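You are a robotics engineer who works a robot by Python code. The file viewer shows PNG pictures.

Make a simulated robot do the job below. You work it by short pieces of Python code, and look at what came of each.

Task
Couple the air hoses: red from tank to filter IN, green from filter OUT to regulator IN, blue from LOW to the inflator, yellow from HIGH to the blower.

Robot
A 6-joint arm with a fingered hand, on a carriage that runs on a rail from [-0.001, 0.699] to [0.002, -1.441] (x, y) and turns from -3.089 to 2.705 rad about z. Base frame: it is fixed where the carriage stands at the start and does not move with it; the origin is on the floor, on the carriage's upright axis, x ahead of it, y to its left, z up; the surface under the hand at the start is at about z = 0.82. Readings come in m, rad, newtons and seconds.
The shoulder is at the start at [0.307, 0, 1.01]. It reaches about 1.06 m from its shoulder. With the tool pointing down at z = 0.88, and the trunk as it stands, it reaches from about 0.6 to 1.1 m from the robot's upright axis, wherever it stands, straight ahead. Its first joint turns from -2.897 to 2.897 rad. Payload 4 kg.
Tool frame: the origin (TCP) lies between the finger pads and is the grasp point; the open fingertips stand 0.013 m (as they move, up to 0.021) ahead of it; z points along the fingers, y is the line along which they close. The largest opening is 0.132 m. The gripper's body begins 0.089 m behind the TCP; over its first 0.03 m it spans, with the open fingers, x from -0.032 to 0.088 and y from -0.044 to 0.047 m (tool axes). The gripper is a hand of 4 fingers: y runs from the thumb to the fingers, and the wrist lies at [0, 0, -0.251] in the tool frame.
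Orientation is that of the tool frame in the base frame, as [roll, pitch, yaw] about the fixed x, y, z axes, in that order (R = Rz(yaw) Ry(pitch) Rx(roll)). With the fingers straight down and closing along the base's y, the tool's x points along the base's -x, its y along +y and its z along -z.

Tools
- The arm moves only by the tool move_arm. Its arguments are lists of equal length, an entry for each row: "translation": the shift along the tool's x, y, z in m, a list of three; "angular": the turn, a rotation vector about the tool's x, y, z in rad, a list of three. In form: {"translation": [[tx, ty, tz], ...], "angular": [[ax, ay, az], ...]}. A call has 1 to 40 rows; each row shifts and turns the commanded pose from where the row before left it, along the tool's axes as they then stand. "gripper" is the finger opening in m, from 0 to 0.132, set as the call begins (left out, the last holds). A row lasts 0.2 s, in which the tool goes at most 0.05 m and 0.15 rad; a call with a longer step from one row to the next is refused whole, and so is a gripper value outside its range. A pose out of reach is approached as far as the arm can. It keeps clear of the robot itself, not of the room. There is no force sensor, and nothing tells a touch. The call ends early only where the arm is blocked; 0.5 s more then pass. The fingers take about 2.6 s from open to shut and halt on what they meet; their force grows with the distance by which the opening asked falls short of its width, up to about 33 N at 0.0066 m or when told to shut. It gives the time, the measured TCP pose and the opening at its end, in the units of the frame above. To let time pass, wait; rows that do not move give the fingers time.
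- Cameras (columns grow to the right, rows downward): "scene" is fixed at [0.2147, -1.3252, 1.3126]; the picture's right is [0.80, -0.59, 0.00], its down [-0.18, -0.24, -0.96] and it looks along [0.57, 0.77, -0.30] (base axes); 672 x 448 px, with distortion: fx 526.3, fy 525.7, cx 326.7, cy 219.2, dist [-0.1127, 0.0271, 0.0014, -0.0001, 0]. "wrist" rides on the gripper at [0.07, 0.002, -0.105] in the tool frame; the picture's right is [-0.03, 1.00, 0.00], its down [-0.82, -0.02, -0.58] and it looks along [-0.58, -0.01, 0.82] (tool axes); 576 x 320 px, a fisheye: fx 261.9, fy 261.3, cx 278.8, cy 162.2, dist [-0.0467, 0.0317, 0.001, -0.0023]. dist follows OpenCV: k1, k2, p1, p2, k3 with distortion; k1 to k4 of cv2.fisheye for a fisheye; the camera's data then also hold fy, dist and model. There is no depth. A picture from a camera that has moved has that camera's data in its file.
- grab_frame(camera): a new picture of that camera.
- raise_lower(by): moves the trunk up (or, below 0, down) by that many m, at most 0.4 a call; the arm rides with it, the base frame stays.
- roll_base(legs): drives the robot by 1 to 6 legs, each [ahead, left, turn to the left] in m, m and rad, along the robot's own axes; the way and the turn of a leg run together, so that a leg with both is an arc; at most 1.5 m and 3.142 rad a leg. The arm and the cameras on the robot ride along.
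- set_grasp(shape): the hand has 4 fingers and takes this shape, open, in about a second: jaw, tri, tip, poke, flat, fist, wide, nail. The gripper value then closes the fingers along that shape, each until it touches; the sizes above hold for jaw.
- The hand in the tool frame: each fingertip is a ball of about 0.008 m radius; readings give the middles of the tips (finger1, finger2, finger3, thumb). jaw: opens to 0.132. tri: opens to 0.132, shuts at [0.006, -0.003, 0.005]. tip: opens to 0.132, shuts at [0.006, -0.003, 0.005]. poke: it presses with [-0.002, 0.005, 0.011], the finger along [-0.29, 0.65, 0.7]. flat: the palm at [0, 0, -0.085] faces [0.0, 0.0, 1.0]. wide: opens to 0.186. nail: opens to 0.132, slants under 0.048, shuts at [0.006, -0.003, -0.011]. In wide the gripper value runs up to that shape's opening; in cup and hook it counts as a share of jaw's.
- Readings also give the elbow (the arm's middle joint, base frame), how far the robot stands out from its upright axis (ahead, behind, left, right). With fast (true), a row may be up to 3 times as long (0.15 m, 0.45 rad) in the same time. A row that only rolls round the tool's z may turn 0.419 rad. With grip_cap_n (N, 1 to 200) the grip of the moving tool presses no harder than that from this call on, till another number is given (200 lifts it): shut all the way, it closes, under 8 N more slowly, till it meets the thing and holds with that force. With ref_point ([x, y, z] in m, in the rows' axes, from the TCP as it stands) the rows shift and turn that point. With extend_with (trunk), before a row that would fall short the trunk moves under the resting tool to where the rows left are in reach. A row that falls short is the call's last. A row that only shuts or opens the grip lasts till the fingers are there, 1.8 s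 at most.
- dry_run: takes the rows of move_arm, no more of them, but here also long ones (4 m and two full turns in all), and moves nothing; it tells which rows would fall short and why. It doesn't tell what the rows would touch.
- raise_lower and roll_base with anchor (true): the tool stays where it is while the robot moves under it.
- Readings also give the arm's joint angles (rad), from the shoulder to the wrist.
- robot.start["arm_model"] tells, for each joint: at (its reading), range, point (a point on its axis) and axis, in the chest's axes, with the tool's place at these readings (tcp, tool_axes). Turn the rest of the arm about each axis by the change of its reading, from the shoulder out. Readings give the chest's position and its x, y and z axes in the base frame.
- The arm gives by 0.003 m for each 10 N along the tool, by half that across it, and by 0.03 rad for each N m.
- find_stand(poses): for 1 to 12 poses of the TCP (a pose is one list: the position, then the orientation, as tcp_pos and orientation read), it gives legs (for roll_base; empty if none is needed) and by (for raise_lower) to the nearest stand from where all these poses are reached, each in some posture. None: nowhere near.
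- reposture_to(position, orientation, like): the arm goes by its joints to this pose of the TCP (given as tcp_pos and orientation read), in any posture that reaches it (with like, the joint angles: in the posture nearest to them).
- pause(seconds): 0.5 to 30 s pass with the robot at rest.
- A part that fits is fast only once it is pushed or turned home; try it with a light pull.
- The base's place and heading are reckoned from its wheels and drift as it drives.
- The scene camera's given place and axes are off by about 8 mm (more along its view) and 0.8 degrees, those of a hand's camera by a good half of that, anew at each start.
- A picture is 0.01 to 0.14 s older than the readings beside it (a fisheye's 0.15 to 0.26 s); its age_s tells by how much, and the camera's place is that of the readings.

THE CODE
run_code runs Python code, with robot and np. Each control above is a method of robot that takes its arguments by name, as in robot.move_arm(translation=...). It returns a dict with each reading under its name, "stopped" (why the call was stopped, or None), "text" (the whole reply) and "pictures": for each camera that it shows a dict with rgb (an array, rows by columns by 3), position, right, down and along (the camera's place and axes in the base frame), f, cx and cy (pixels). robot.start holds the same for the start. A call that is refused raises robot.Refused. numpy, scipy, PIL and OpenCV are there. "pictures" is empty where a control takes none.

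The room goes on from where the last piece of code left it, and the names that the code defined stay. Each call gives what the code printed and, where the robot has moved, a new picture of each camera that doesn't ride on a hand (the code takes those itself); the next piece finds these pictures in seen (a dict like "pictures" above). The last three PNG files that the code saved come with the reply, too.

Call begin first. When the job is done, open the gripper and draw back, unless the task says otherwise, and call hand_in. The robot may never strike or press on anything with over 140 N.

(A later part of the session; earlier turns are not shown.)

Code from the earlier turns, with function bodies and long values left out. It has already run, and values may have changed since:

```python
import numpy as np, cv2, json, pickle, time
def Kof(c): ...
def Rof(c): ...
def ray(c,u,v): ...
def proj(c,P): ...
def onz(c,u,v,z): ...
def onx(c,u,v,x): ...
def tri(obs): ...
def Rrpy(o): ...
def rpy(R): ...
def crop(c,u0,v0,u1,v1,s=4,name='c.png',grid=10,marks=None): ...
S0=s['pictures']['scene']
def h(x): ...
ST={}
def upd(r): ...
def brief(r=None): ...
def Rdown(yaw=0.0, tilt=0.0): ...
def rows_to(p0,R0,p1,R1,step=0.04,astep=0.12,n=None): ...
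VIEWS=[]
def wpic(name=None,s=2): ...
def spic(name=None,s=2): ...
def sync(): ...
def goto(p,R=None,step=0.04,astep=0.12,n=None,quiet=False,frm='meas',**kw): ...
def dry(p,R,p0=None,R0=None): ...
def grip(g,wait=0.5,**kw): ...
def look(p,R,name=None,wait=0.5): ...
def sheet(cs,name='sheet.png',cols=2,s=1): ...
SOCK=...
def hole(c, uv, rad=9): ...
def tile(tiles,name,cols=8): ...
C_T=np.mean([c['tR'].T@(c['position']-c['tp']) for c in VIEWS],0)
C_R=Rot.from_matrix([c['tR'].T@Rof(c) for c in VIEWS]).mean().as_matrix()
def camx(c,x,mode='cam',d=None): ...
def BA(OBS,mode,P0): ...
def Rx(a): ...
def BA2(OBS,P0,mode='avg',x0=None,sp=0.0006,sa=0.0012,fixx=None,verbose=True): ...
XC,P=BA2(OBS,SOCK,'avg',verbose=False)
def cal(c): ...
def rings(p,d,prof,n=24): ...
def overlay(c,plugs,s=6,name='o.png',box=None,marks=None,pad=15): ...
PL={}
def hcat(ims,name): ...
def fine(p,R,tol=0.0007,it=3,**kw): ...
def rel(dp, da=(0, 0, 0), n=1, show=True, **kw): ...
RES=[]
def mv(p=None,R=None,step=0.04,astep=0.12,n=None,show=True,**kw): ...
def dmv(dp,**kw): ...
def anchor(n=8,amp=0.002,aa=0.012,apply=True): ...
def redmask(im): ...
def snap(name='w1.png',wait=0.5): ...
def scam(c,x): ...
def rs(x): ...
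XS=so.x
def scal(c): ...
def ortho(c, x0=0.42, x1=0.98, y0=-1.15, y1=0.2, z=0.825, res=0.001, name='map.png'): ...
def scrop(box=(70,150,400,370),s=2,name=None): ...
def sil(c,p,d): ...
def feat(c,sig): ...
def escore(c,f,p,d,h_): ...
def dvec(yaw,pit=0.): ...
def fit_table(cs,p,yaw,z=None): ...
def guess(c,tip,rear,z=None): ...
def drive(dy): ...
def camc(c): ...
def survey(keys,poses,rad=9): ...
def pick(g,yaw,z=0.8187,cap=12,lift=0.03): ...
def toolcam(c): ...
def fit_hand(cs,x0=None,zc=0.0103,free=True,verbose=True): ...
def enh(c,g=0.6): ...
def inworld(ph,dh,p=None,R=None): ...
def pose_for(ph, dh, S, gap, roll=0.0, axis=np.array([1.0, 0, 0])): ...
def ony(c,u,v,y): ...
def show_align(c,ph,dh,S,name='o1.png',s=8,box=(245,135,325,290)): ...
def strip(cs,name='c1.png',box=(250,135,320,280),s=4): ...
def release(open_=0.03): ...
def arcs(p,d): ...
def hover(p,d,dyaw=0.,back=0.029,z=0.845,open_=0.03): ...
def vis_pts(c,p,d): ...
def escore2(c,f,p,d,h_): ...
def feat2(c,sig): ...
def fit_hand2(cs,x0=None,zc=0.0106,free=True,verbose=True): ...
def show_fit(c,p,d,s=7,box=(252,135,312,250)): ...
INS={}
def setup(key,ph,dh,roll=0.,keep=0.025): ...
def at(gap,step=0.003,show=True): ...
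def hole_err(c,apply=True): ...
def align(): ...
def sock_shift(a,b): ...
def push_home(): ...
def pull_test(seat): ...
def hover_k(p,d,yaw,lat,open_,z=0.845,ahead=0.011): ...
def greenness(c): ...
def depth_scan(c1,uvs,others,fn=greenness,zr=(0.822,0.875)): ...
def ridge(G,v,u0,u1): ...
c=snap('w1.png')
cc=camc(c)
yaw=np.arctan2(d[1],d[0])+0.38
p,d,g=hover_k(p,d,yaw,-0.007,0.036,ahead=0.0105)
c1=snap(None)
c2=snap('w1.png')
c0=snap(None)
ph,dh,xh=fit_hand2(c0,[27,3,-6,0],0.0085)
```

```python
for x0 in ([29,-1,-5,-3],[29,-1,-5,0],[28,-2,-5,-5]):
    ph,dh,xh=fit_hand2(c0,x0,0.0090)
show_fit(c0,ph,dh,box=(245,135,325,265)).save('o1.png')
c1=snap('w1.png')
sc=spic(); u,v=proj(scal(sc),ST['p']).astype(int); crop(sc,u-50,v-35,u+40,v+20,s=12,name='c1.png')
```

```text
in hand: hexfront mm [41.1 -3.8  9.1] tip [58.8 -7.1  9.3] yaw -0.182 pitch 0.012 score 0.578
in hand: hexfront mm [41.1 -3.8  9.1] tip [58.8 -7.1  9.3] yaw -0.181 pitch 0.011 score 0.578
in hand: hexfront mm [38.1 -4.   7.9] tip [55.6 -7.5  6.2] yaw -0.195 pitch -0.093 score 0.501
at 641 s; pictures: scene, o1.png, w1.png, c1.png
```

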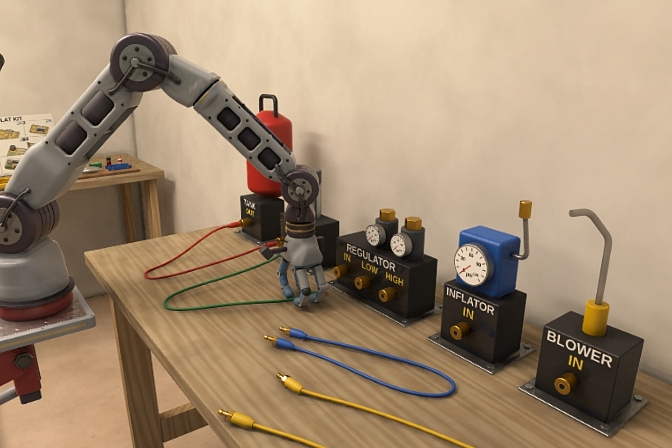

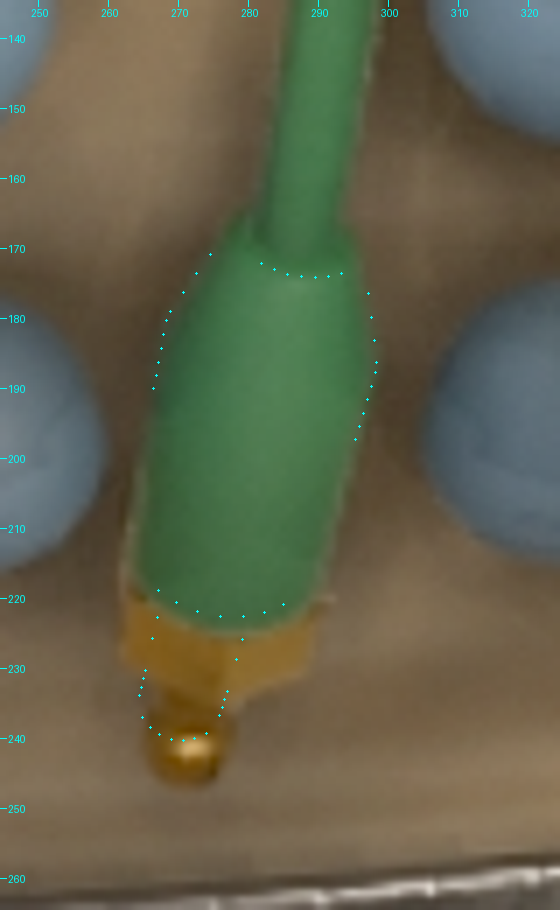

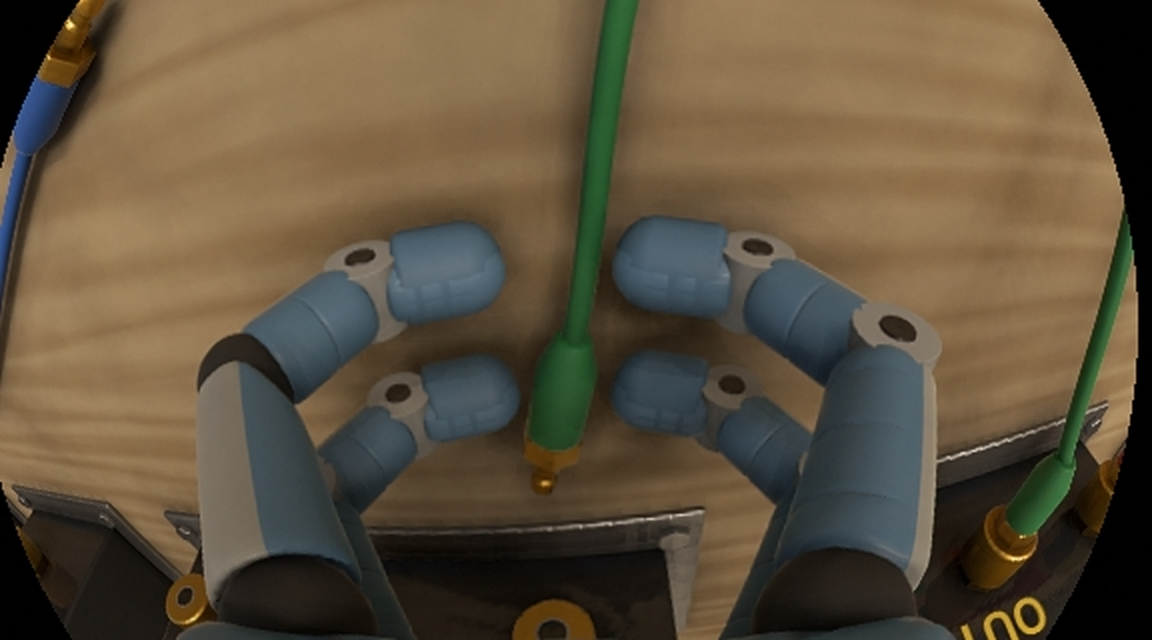

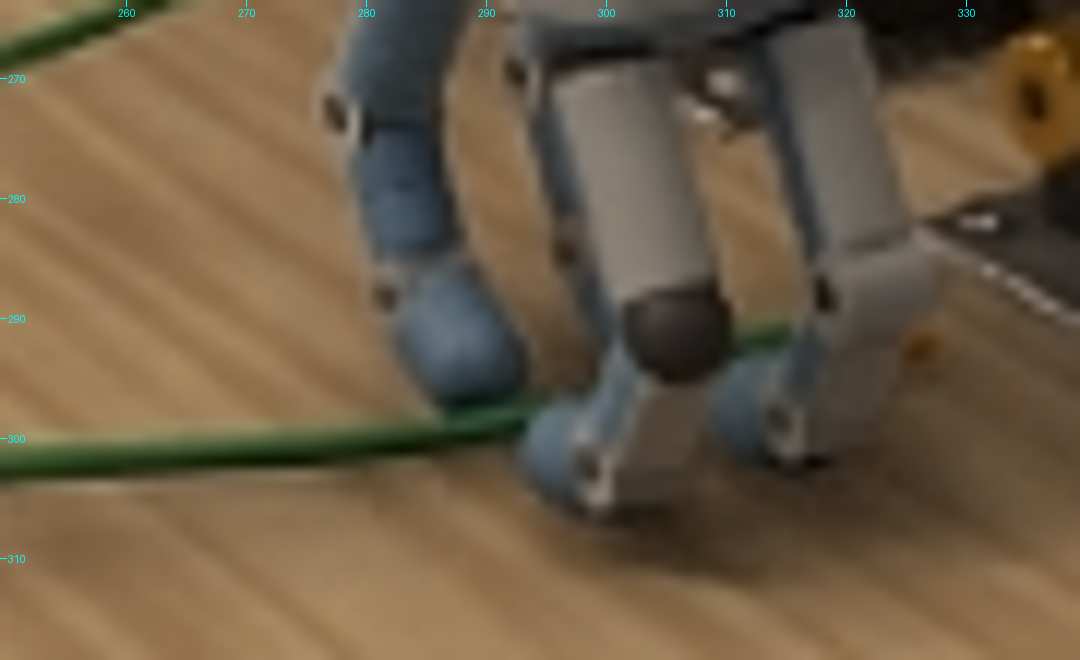

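```python
ph,dh,xh=fit_hand2(c1,[29,-1,-5,0],0.0090)
pw,dw=inworld(ph,dh); yaw=np.arctan2(dw[1],dw[0]); g=pw-0.027*dvec(yaw); print(g,yaw)
mv([g[0],g[1],0.8205],Rdown(yaw+0.03),step=0.004,astep=0.04)
mv([g[0],g[1],0.818]); c0=snap(None); fit_hand2(c0,[15,0,-1,0],0.0098)
grip(0.0,wait=1.0,grip_cap_n=5); c1=snap(None)
dmv([0,0,0.008],step=0.004,show=False); grip(0.0,wait=0.7,grip_cap_n=12)
mv([0.785,-0.47,0.857],Rdown(-0.1),step=0.006,astep=0.04); c2=snap('w1.png')
hcat([crop(c,235,95,335,255,s=4,name=None) for c in (c0,c1,c2)],'c1.png')
def fit_best(c,zc=0.0106):
    best=None
    for x0 in ([18,0,1,0],[17,0,1,2.5],[20,0,1,1]):
        p,d,x=fit_hand2(c,x0,zc,verbose=False); tc=toolcam(c); s_=escore2(tc,feat2(tc,0.6),p,d,1.0)
        if best is None or s_>best[0]: best=(s_,p,d,x)
    s_,p,d,x=best; print('in hand: hexfront mm',np.round(p*1e3,1),'tip',np.round((p+.018*d)*1e3,1),'yaw %.3f pitch %.3f score %.3f'%(x[2]/30,x[3]/30,s_))
    show_fit(c,p,d).save('o1.png'); return p,d,x
ph,dh,xh=fit_best(c2)
```

```text
in hand: hexfront mm [41.  -3.8  9.1] tip [58.7 -7.   9.3] yaw -0.180 pitch 0.009 score 0.566
[ 0.8005 -0.4604  0.8296] -0.2800856383342723
t 641.7 cmd [ 0.8005 -0.4604  0.8205] err mm [0.4 0.3 0. ] aerr [ 0.001  0.006 -0.002] gap 0.0226 
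t 642.3 cmd [ 0.8005 -0.4604  0.818 ] err mm [ 0.7 -0.5  0.4] aerr [0.001 0.006 0.   ] gap 0.0226 
in hand: hexfront mm [29.2 -1.3 10.2] tip [47.2 -2.  10.8] yaw -0.038 pitch 0.033 score 0.554
gap 0.0062 [[0.0174, 0.0073, -0.0094], [-0.018, 0.0138, -0.0109], [-0.0181, -0.0143, -0.011], [0.0189, -0.0117, -0.01]]
gap 0.0052 [[0.0174, 0.0073, -0.0094], [-0.018, 0.0128, -0.0122], [-0.0179, -0.013, -0.0113], [0.019, -0.0105, -0.0101]]
t 650.1 cmd [ 0.785 -0.47   0.857] err mm [ 0.6  0.1 -0.2] aerr [-0.     0.002  0.   ] gap 0.0052 
in hand: hexfront mm [31.   0.9 11.9] tip [48.9  1.7 13.8] yaw 0.043 pitch 0.107 score 0.657
at 651 s; pictures: scene, w1.png, c1.png, o1.png
```

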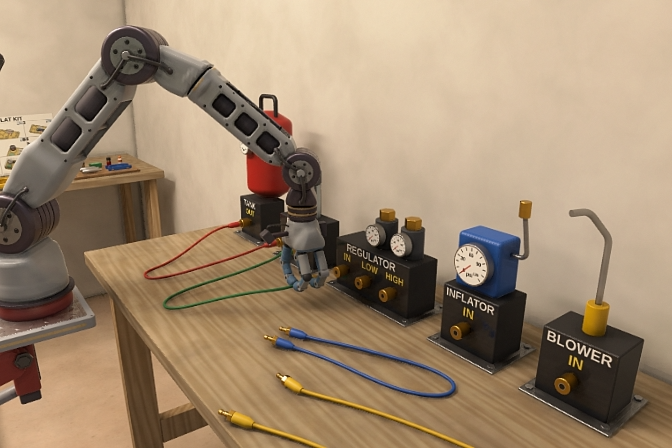

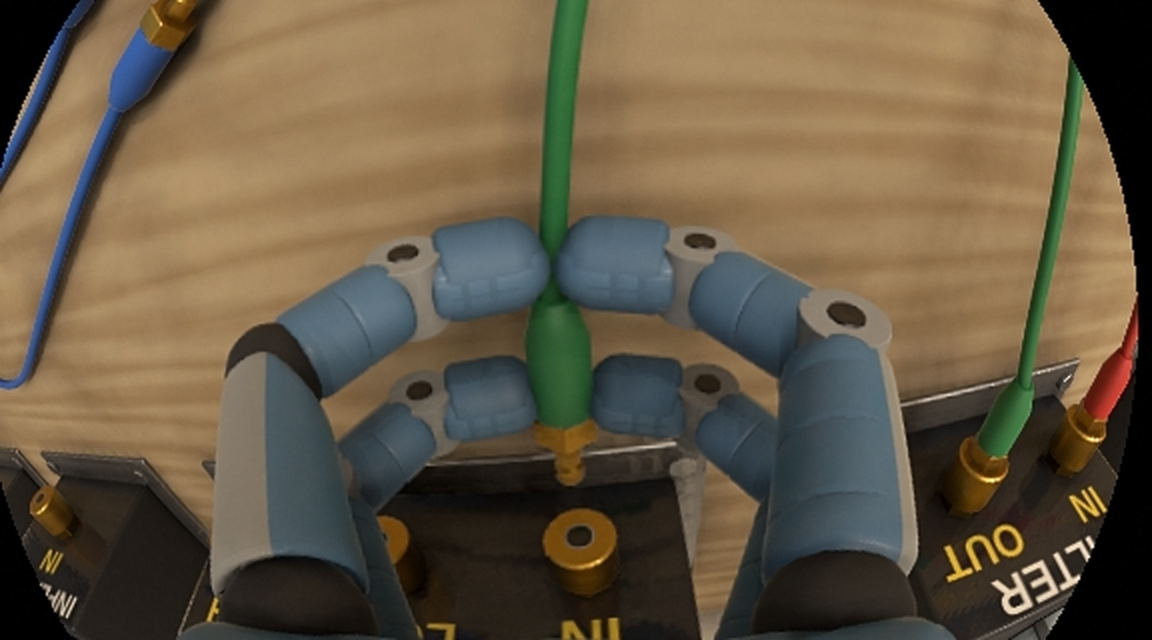

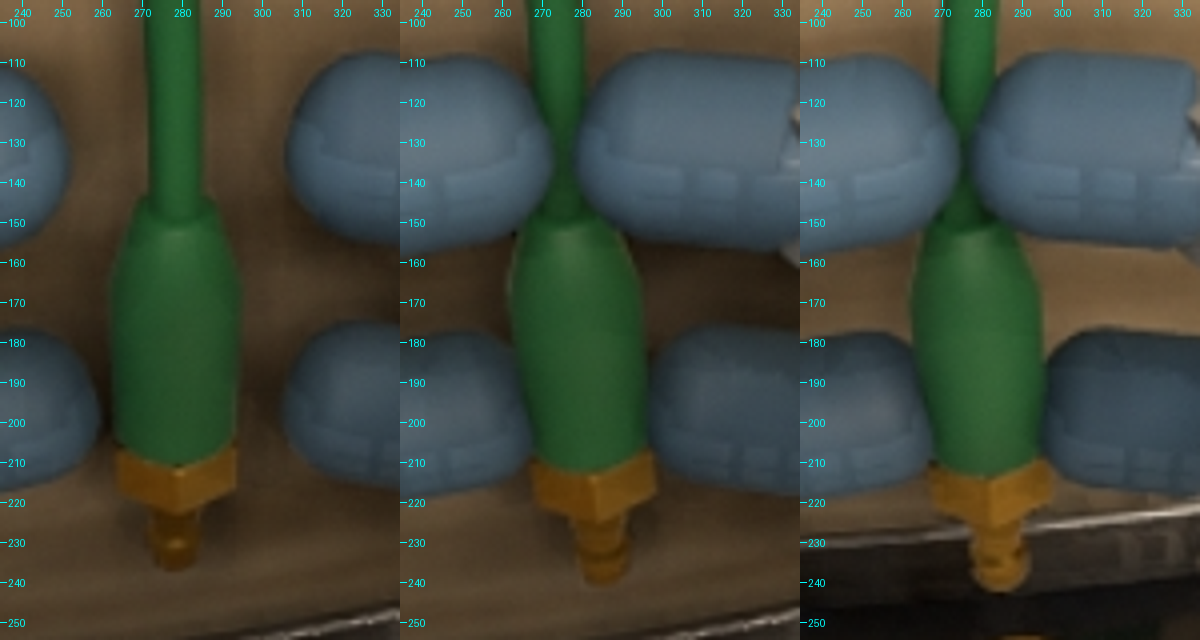

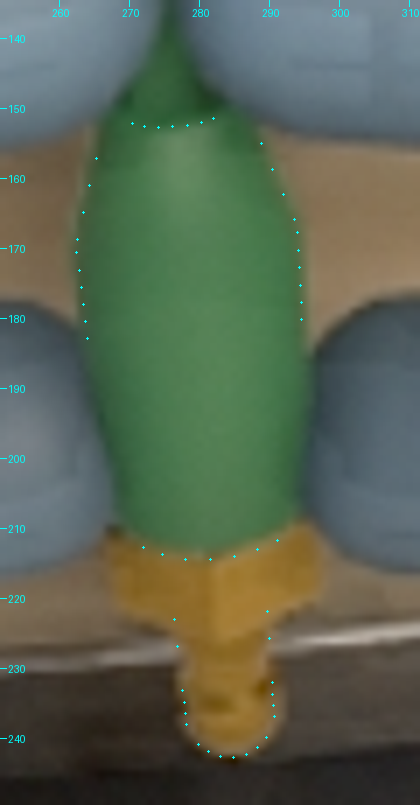

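```python
ph=np.array([0.0308,0.0009,0.0118]); dh=dvec(0.043,0.098)
setup('rIN',ph,dh)
c=align(); cs=[c]
for gap in [0.003,-0.002,-0.006]: at(gap); cs.append(snap(None))
strip(cs,s=5)
```

```text
anchor mean mm [ 0.52 -0.69  0.75] rad [-0.0027 -0.0022 -0.0011] sd [0.85 0.45 0.53] [0.0013 0.0013 0.0022]
hole px [285.1775 262.0874] expected [286.5378 259.5156] area 182.875 -> mm [ 0.   -0.89  2.04]
t 661.8 cmd [ 0.8065 -0.4742  0.8595] err mm [ 2.2  0.8 -0. ] aerr [ 0.001  0.006 -0.005] gap 0.0051 
hole px [285.0051 251.2999] expected [285.8171 251.8999] area 185.6875 -> mm [ 0.   -0.49 -0.52]
t 663.2 cmd [ 0.8085 -0.4747  0.8592] err mm [ 1.1 -0.5  0.5] aerr [ 0.001  0.004 -0.005] gap 0.0051 
hole px [286.7914 249.7076] expected [285.628  249.9002] area 185.875 -> mm [ 0.    0.71 -0.11]
t 665.7 cmd [ 0.8155 -0.4747  0.8592] err mm [ 0.   0.8 -0.9] aerr [ 0.001  0.004 -0.005] gap 0.0051 
t 667.3 cmd [ 0.8205 -0.4747  0.8592] err mm [-1.2 -0.1 -0.4] aerr [ 0.001  0.006 -0.005] gap 0.0051 
t 668.6 cmd [ 0.8245 -0.4747  0.8592] err mm [-2.4  0.6  0.6] aerr [ 0.002  0.006 -0.005] gap 0.0051
at 669 s; pictures: scene, w1.png, c1.png
```

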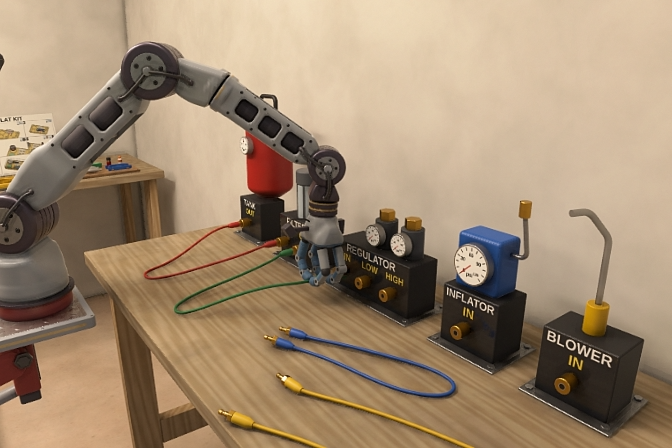

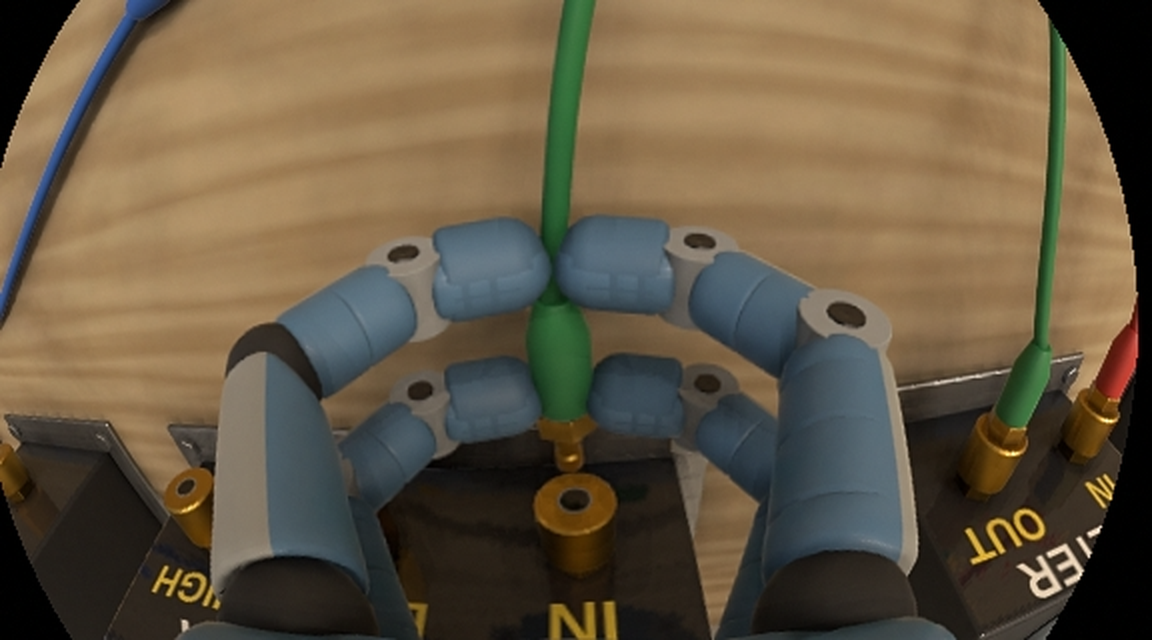

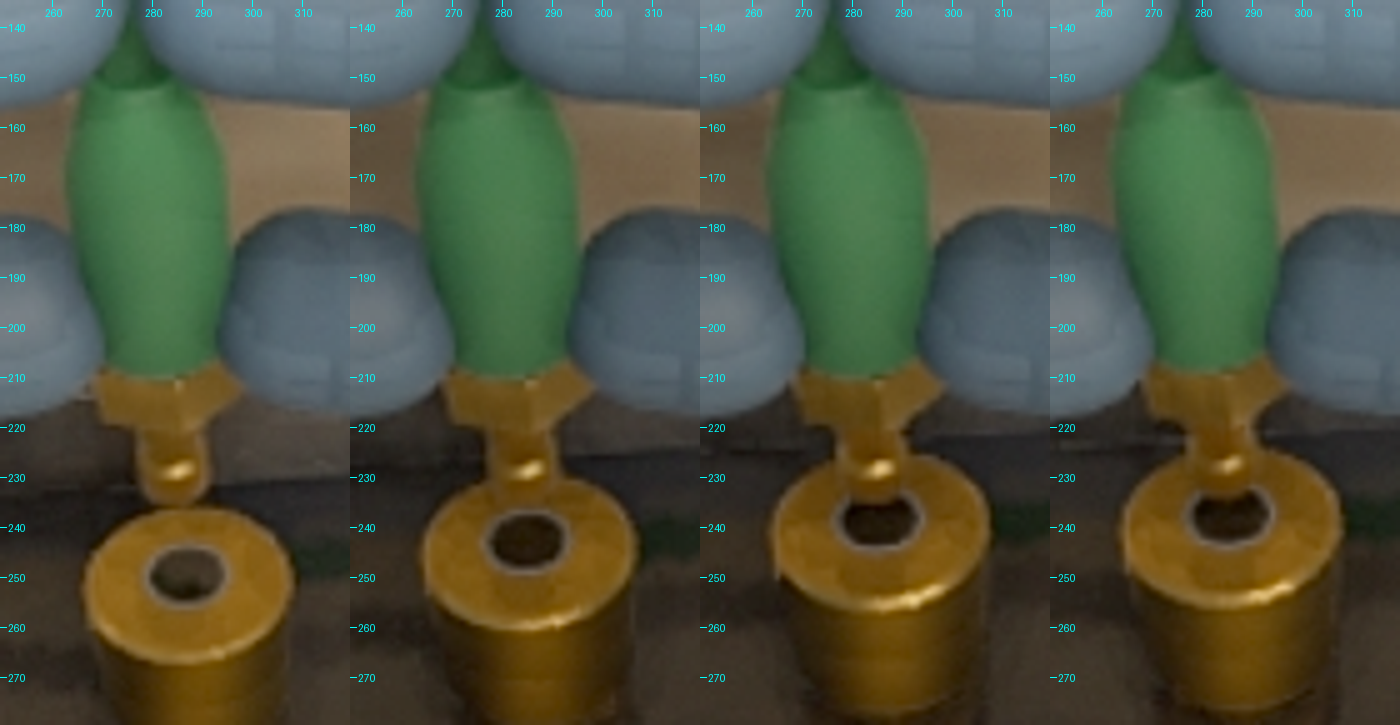

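```python
at(0.015,step=0.005); c=snap('w1.png'); print(ST['r']['fingertips'])
for zc in (0.0106,0.009,0.008): ph,dh,xh=fit_best(c,zc)
tile([crop(enh(VIEWS[i],0.7),250,135,320,260,s=4,name=None) for i in range(c2['id'],c['id']+1)],'c1.png',5)
```

```text
t 670.4 cmd [ 0.8035 -0.4747  0.8592] err mm [-0.4 -0.9 -0.3] aerr [ 0.001  0.004 -0.005] gap 0.0051 
[[0.0174, 0.0073, -0.0094], [-0.018, 0.0128, -0.0122], [-0.0182, -0.0135, -0.0123], [0.0192, -0.0099, -0.0113]]
in hand: hexfront mm [28.2  0.8 10.3] tip [46.2  1.4 10. ] yaw 0.031 pitch -0.021 score 0.666
in hand: hexfront mm [29.7  0.9  8.9] tip [47.7  1.4  8.9] yaw 0.032 pitch -0.005 score 0.670
in hand: hexfront mm [30.7  0.8  8. ] tip [48.7  1.4  8.1] yaw 0.034 pitch 0.003 score 0.669
at 671 s; pictures: scene, w1.png, o1.png, c1.png
```

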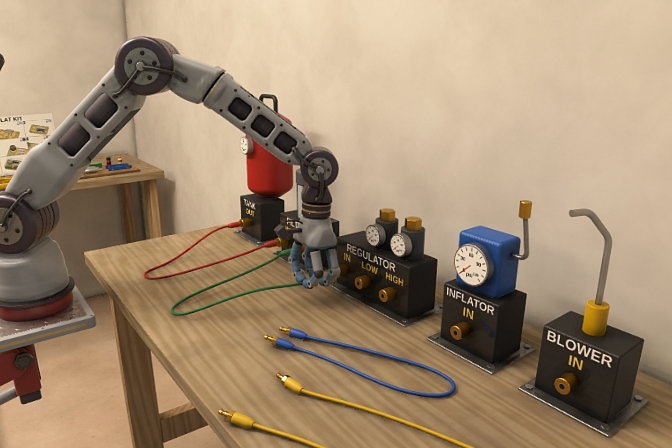

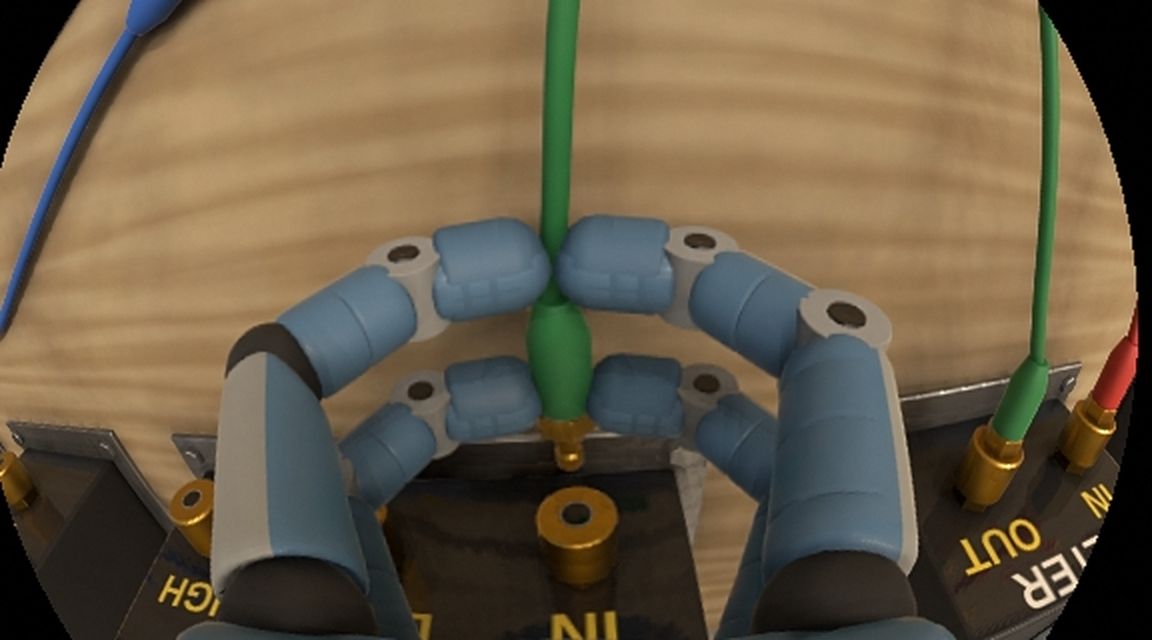

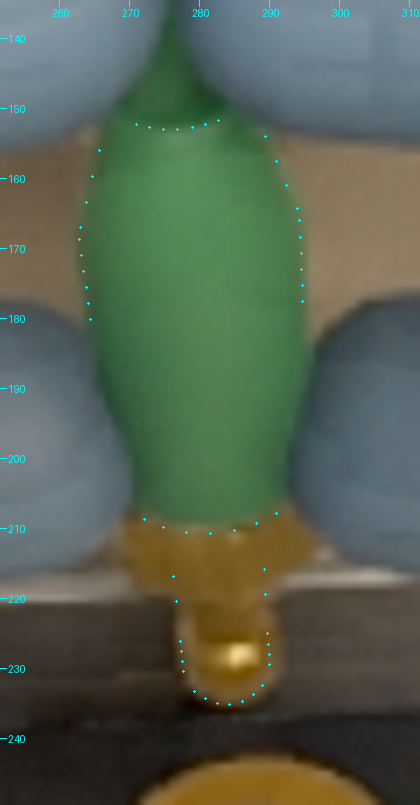

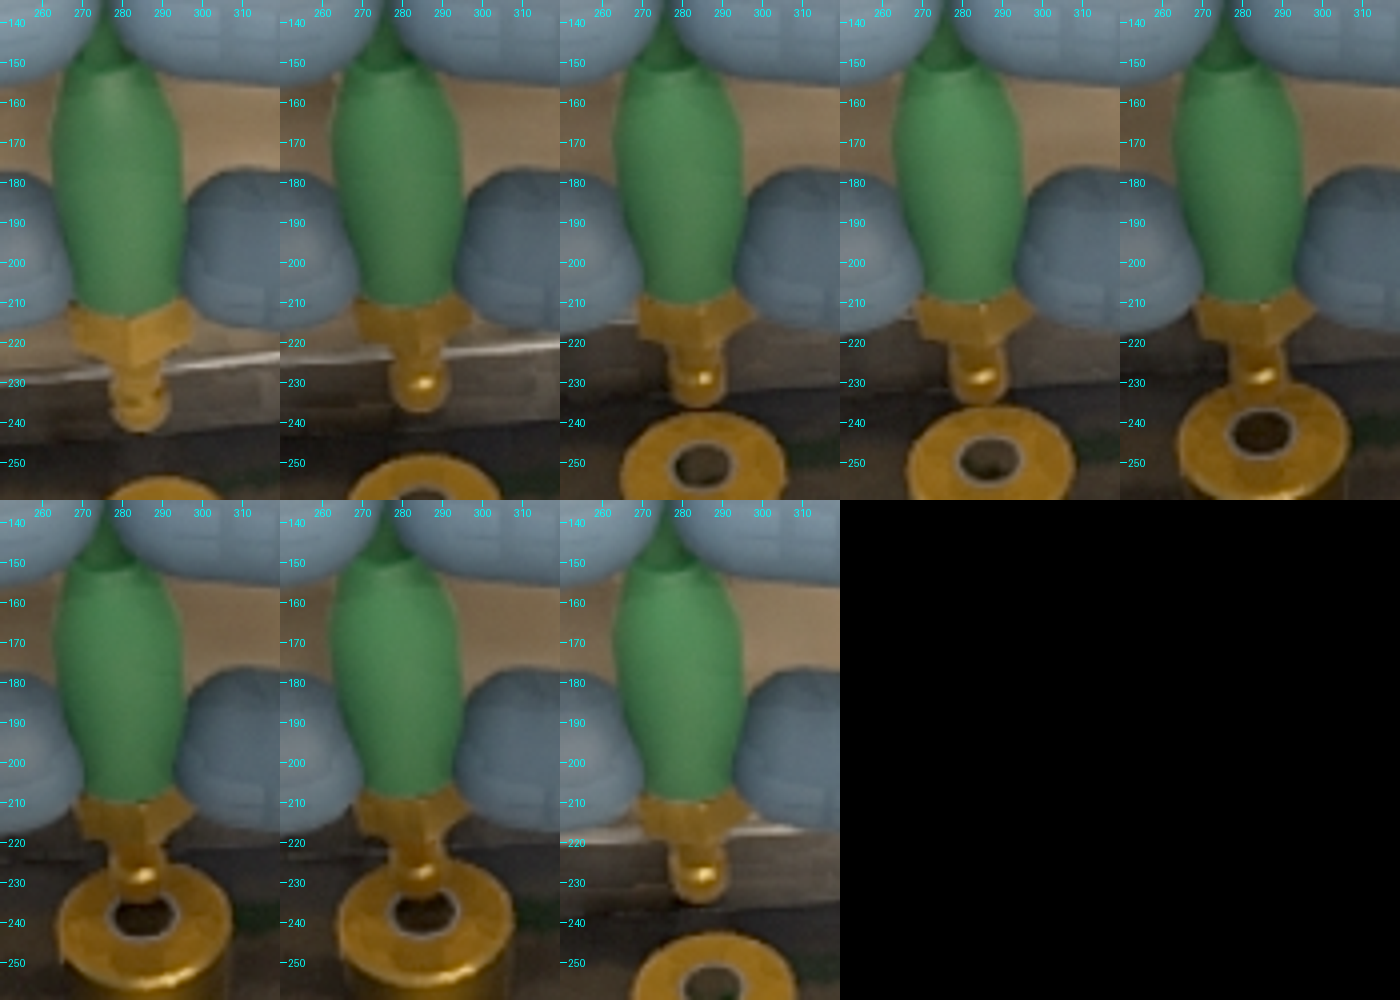

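```python
ph=np.array([0.0305,0.0008,0.0082]); dh=dvec(0.033,0.0)
setup('rIN',ph,dh)
at(0.016,show=False); c=snap(None); hole_err(c,False)
at(0.012); c=snap(None); hole_err(c); fit_best(c,0.0082); cs=[c]
for gap in [0.003,-0.002,-0.005]: at(gap); cs.append(snap(None))
strip(cs,s=5)
```

```text
hole px [285.5168 247.6078] expected [285.3071 247.3678] area 183.875 -> mm [0.   0.13 0.2 ]
t 672.8 cmd [ 0.8076 -0.4744  0.8613] err mm [ 0.7 -0.7  1.9] aerr [ 0.002  0.008 -0.004] gap 0.0051 
hole px [286.3989 244.1507] expected [285.0016 243.7567] area 192.1875 -> mm [0.   0.87 0.36]
in hand: hexfront mm [31.1  1.1  8.5] tip [49.   1.8  9. ] yaw 0.041 pitch 0.026 score 0.583
t 674.4 cmd [ 0.8166 -0.4736  0.8615] err mm [-0.9  1.5 -0.7] aerr [ 0.004  0.009 -0.004] gap 0.0051 
t 675.7 cmd [ 0.8216 -0.4736  0.8615] err mm [ 0.1  0.3 -1.6] aerr [ 0.004  0.009 -0.004] gap 0.0051 
t 676.9 cmd [ 0.8246 -0.4736  0.8615] err mm [ 0.1 -0.9  0.3] aerr [ 0.001  0.006 -0.005] gap 0.0051
at 677 s; pictures: scene, o1.png, c1.png
```

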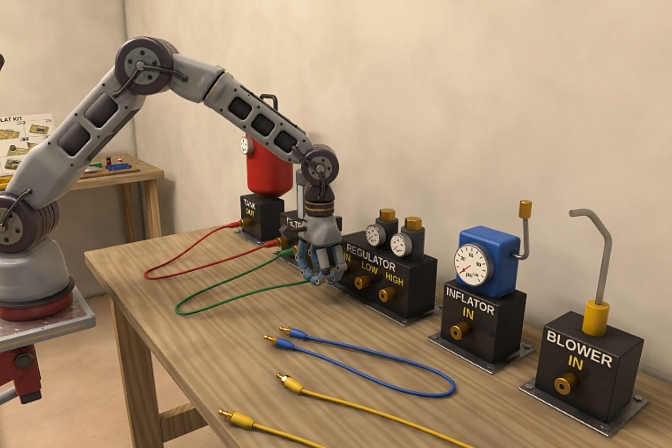

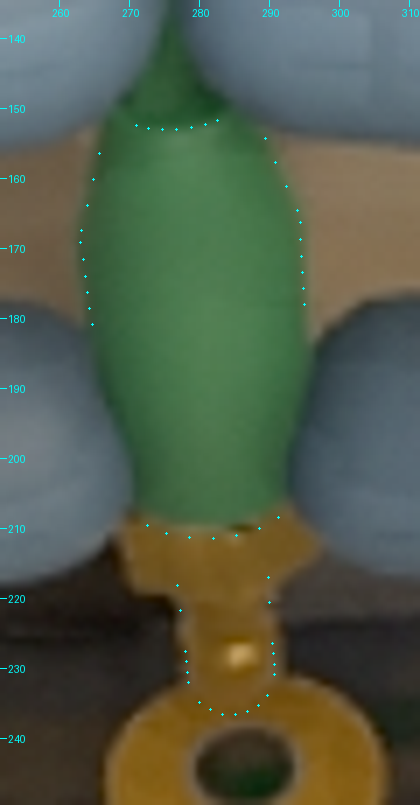

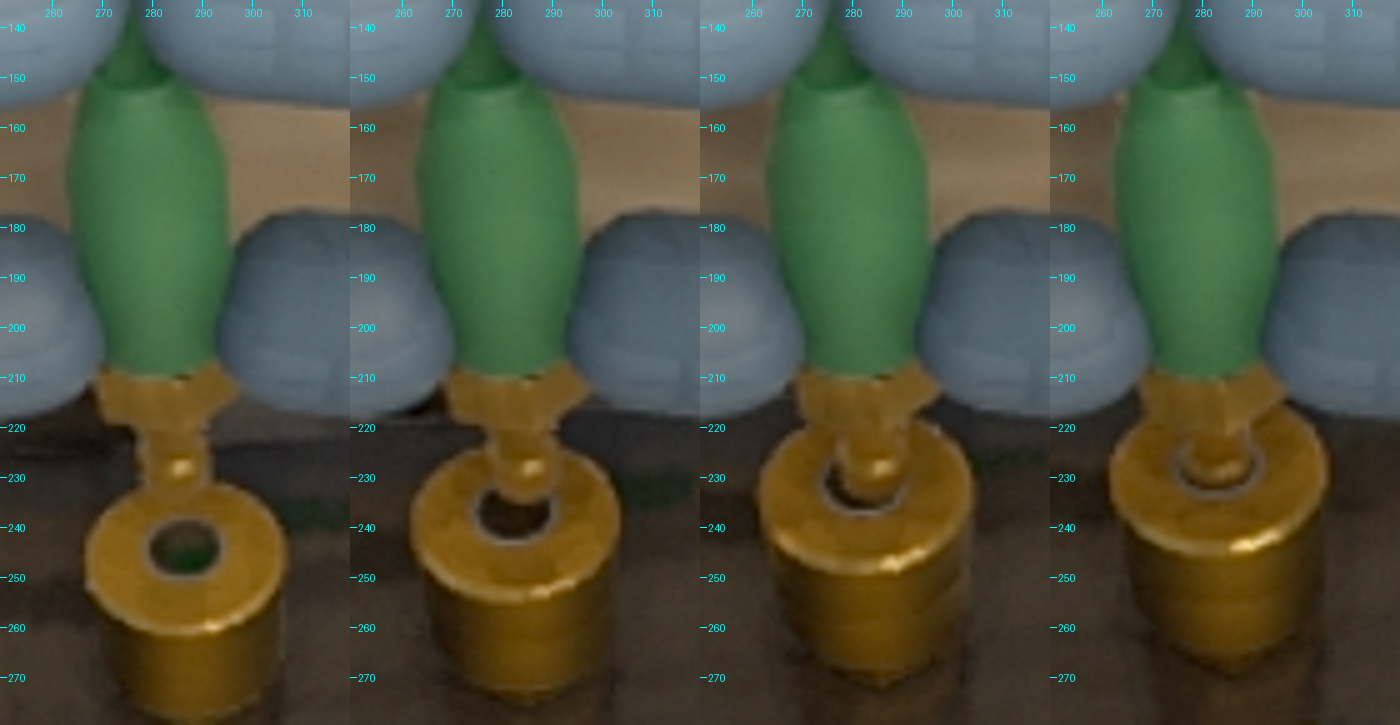

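```python
INS['S'][1]-=0.0005
def push_home(cap=18):
    cs=[]
    for gap in [-0.009,-0.012,-0.015]: at(gap)
    cs.append(snap(None)); grip(0.0,wait=0.5,grip_cap_n=cap)
    for gap in [-0.018,-0.020,-0.022,-0.024,-0.0255,-0.027]:
        at(gap); cs.append(snap(None)); sh=sock_shift(cs[-2],cs[-1]); print('    socket shift px',sh)
        if gap<-0.025 and (abs(sh[1])<0.4 or RES[-1][0]<-0.0075): break
    INS['seat']=gap-RES[-1][0]; print('seat gap est',INS['seat'])
    strip(cs,s=3)
    return cs
cs=push_home()
```

```text
t 678.1 cmd [ 0.8286 -0.4741  0.8615] err mm [-0.9  0.3 -0.7] aerr [ 0.003  0.007 -0.006] gap 0.0051 
t 678.8 cmd [ 0.8316 -0.4741  0.8615] err mm [-1.6  0.5 -0.8] aerr [ 0.001  0.005 -0.005] gap 0.0051 
t 679.3 cmd [ 0.8346 -0.4741  0.8615] err mm [-2.9 -0.1 -1.5] aerr [ 0.005  0.008 -0.006] gap 0.0051 
gap 0.0038 [[0.0184, 0.0074, -0.0108], [-0.0184, 0.0119, -0.012], [-0.018, -0.0142, -0.011], [0.0197, -0.0092, -0.0099]]
t 681.4 cmd [ 0.8376 -0.4741  0.8615] err mm [-3.3 -0.2 -0. ] aerr [ 0.002  0.01  -0.006] gap 0.0037 
    socket shift px [-0.4018 -1.3034]
t 682.3 cmd [ 0.8396 -0.4741  0.8615] err mm [-4.1  0.9 -0.3] aerr [ 0.004  0.01  -0.006] gap 0.0035 
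    socket shift px [-0.0946 -0.8918]
t 683.3 cmd [ 0.8416 -0.4741  0.8615] err mm [-5.7  0.5 -1.7] aerr [ 0.004  0.01  -0.006] gap 0.0035 
    socket shift px [ 0.29   -0.6822]
t 684.4 cmd [ 0.8436 -0.4741  0.8615] err mm [-3.9  0.9 -0.1] aerr [ 0.003  0.007 -0.004] gap 0.0033 
    socket shift px [-0.5755 -3.6317]
t 685.3 cmd [ 0.8451 -0.4741  0.8615] err mm [-5.3  0.8 -0.1] aerr [ 0.005  0.009 -0.006] gap 0.0033 
    socket shift px [ 0.1487 -0.1355]
seat gap est -0.020244580139231503
at 686 s; pictures: scene, c1.png
```

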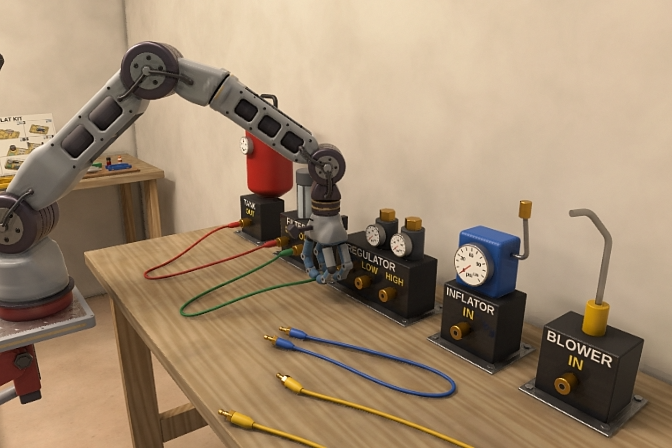

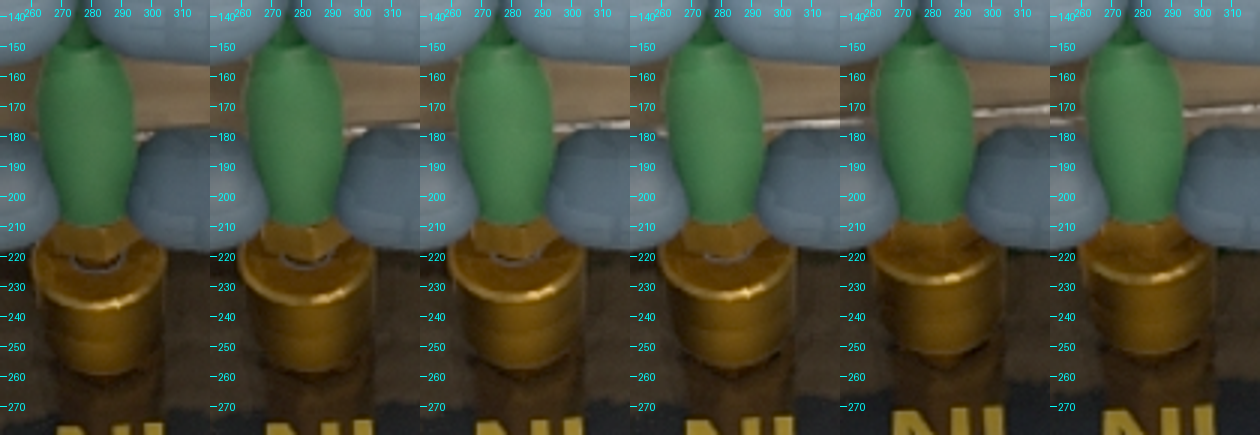

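```python
pull_test(INS['seat']); release()
mv([0.70,-0.58,0.95],Rdown(0)); upd(robot.set_grasp(shape='jaw')); c=snap('w1.png')
```

```text
t 686.4 cmd [ 0.8398 -0.4741  0.8615] err mm [-0.3  0.9 -0.1] aerr [ 0.002  0.005 -0.004] gap 0.0033 
t 687.3 cmd [ 0.8368 -0.4741  0.8615] err mm [ 2.8  0.6 -0.7] aerr [-0.     0.006 -0.005] gap 0.0032 
t 688.2 cmd [ 0.8398 -0.4741  0.8615] err mm [-0.1  0.5 -0.6] aerr [ 0.002  0.009 -0.003] gap 0.0031 
shift on pull [-0.4228  0.0956] back [-0.2054  0.0851]
gap 0.0286 [[0.0178, 0.0233, -0.0114], [-0.0181, 0.0231, -0.0107], [-0.0184, -0.0237, -0.0113], [0.0188, -0.023, -0.0111]]
t 694.6 cmd [ 0.7  -0.58  0.95] err mm [0.  0.3 1.2] aerr [ 0.006 -0.002 -0.004] gap 0.0286
at 696 s; pictures: scene, c2.png, w1.png
```

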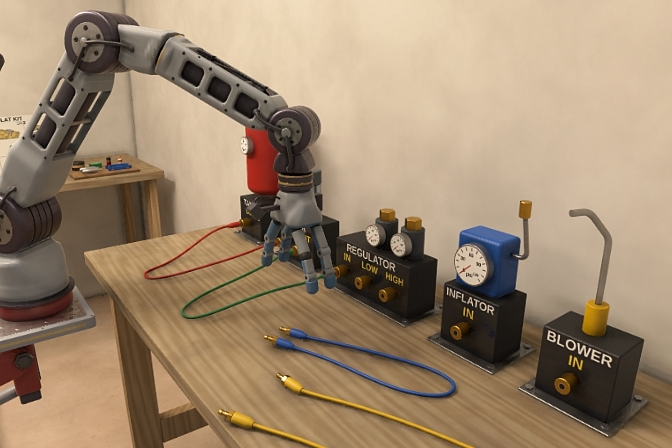

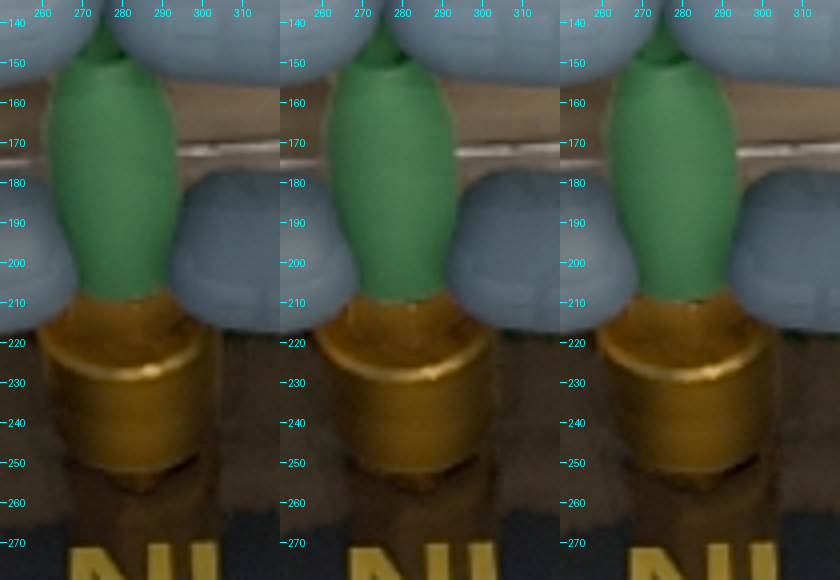

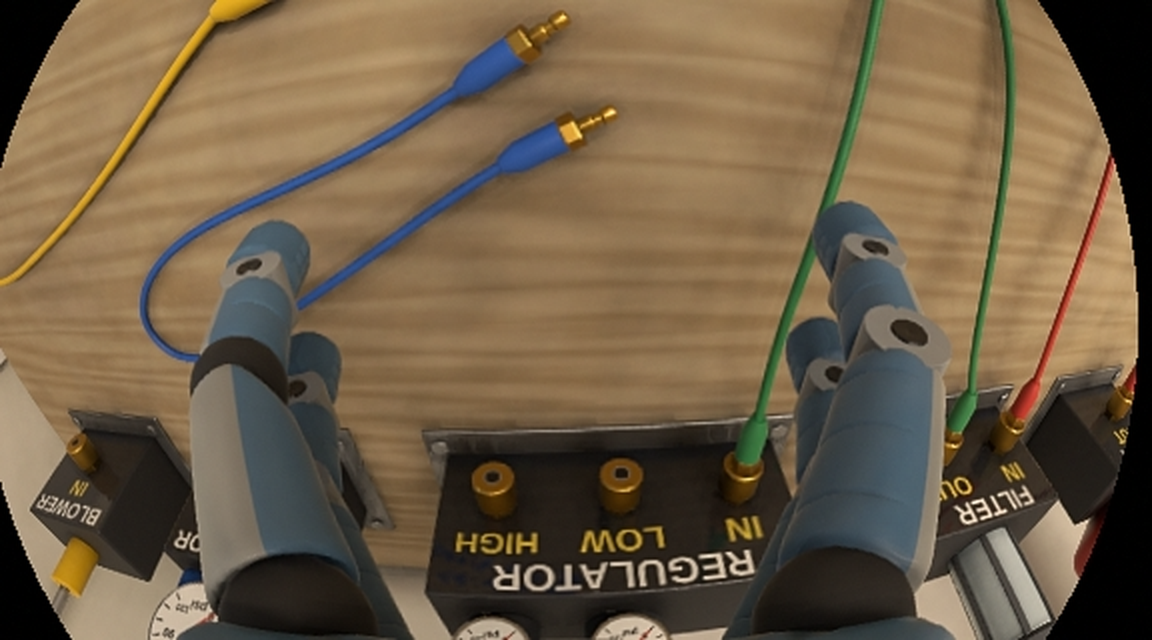

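```python
cc=camc(c)
PL['blueA']=fit_table(cc,*guess(cc,(283,7.5),(227,45.5)))
PL['blueB']=fit_table(cc,*guess(cc,(307,56),(250,82.5)))
p,d=PL['blueB']; g=p-0.028*d; yaw=np.arctan2(d[1],d[0])
print(g,yaw,'base y needed',g[1]-(g[0]-0.308)*np.tan(yaw+0.1-1.29))
pickle.dump(dict(SOCK=SOCK,XC=XC,XS=XS,C_T=C_T,C_R=C_R),open('state.pkl','wb'))
```

```text
plug hexfront [ 0.641  -0.5875  0.8288] yaw 2.134 score 0.641
plug hexfront [ 0.6833 -0.5696  0.8288] yaw 2.007 score 0.669
[ 0.6951 -0.595   0.8288] 2.006812938043402 base y needed -1.0072342353481933
at 696 s; pictures: none, as the robot has not moved
```

```python
mv([0.68,-0.55,1.05],Rdown(0),show=False); mv([0.68,-0.15,1.05],Rdown(0))
r=upd(robot.roll_base(legs=[[0,-0.55,0]])); sync(); brief()
mv([0.68,-0.35,1.05],Rdown(0))
drive(-0.36); print(ST['r']['text'])
```

```text
t 699.4 cmd [ 0.68 -0.15  1.05] err mm [ 0.9  2.1 -0.4] aerr [-0.003  0.003 -0.008] gap 0.1316 
t 702.5 p [0.6809, -0.6791, 1.0499] o [3.138, -0.002, -3.136] gap 0.1316 stopped None q [0.082, -0.042, 0.0, 2.08, 0.003, 1.105, -1.637]
t 705.4 cmd [ 0.68 -0.35  1.05] err mm [1.4 0.8 0.9] aerr [-0.002  0.004 -0.003] gap 0.1316 
t 707.8 p [0.6831, -0.7137, 1.0511] o [-3.139, -0.002, 3.132] gap 0.1316 stopped None q [-0.67, 0.204, 0.0, 1.78, -0.002, 1.161, -0.876]
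[0.0004, -1.0234, 0.016]
anchor mean mm [-0.27 -0.2   0.42] rad [-0.0007 -0.0001  0.0023] sd [0.31 0.26 0.37] [0.001  0.0013 0.0015]
clock: 711.0
tcp_pos: [0.6832, -0.7142, 1.0509]
orientation: [-3.138, 0.0, 3.132]
finger_gap: 0.1316
shape: jaw
fingertips: [[0.0176, 0.0745, 0.0054], [-0.0177, 0.0737, 0.0049], [-0.0178, -0.0738, 0.0046], [0.0183, -0.0742, 0.0052]]
joint angles: [-0.668, 0.204, 0.0, 1.782, -0.002, 1.159, -0.876]
elbow: [0.4062, -0.9422, 1.4177]
joints allow a turn about the tool's z of: [3.84, -2.094]
trunk travel left (down, up): [-0.325, 0.303]
robot x, y, heading: [0.0007, -1.0224, 0.012]
stands out: [0.747, 0.3, 1.956, 0.647]
chest position: [0.3077, -1.0205, 1.0103]
chest axes: [[0.9999, 0.0163, 0.0], [-0.0163, 0.9999, 0.0], [0.0, 0.0, 1.0]]
at 711 s; pictures: scene
```

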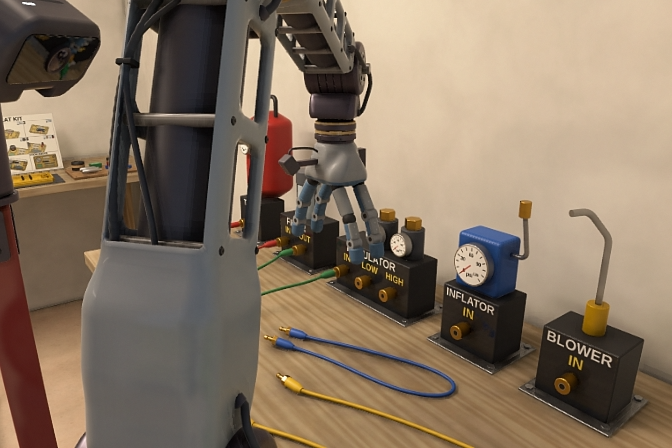

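```python
scc=scal(S0)
for k,uv in [('infl',(455.3,331.7)),('blow',(561.7,385.7)),('HIGH',(382.3,295.3))]:
    SOCK[k]=onx(scc,*uv,0.869); print(k,SOCK[k])
cs=survey(['LOW','HIGH','infl','blow'],[([0.77,-0.59,0.92],Rdown(0)),([0.78,-0.66,0.90],Rdown(0.4)),([0.76,-0.72,0.93],Rdown(0,0.2)),([0.78,-0.76,0.90],Rdown(-0.4)),([0.78,-0.82,0.90],Rdown(0)),([0.78,-0.88,0.91],Rdown(0.4)),([0.77,-0.96,0.91],Rdown(-0.4)),([0.78,-1.01,0.90],Rdown(0))],rad=14)
sheet(cs)
```

```text
infl [ 0.869  -0.8119  0.8713]
blow [ 0.869  -1.0115  0.8709]
HIGH [ 0.869  -0.6266  0.8698]
[(206, 'LOW'), (206, 'HIGH'), (206, 'infl'), (207, 'LOW'), (207, 'HIGH'), (207, 'infl'), (208, 'HIGH'), (208, 'infl'), (208, 'blow'), (209, 'LOW'), (209, 'HIGH'), (209, 'infl'), (210, 'infl'), (211, 'infl'), (212, 'infl'), (212, 'blow'), (213, 'infl'), (213, 'blow')]
avg cost 5.596911836855171 rms px 0.07551421392383216 x [0. 0. 0. 0. 0. 0.] sd [0.004 0.004 0.004 0.008 0.008 0.008]
   HIGH [ 0.8685 -0.6244  0.8693] [0.8 0.4 0.7]
   LOW [ 0.8688 -0.5487  0.8688] [0.9 0.8 0.9]
   blow [ 0.8698 -1.01    0.869 ] [0.8 0.5 0.7]
   infl [ 0.8684 -0.8097  0.8697] [0.4 0.3 0.4]
HIGH moved mm [-0.5  2.2 -0.6]
LOW moved mm [ 0.6  1.2 -0.7]
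blow moved mm [ 0.8  1.5 -1.9]
infl moved mm [-0.6  2.2 -1.7]
at 725 s; pictures: scene, sheet.png
```

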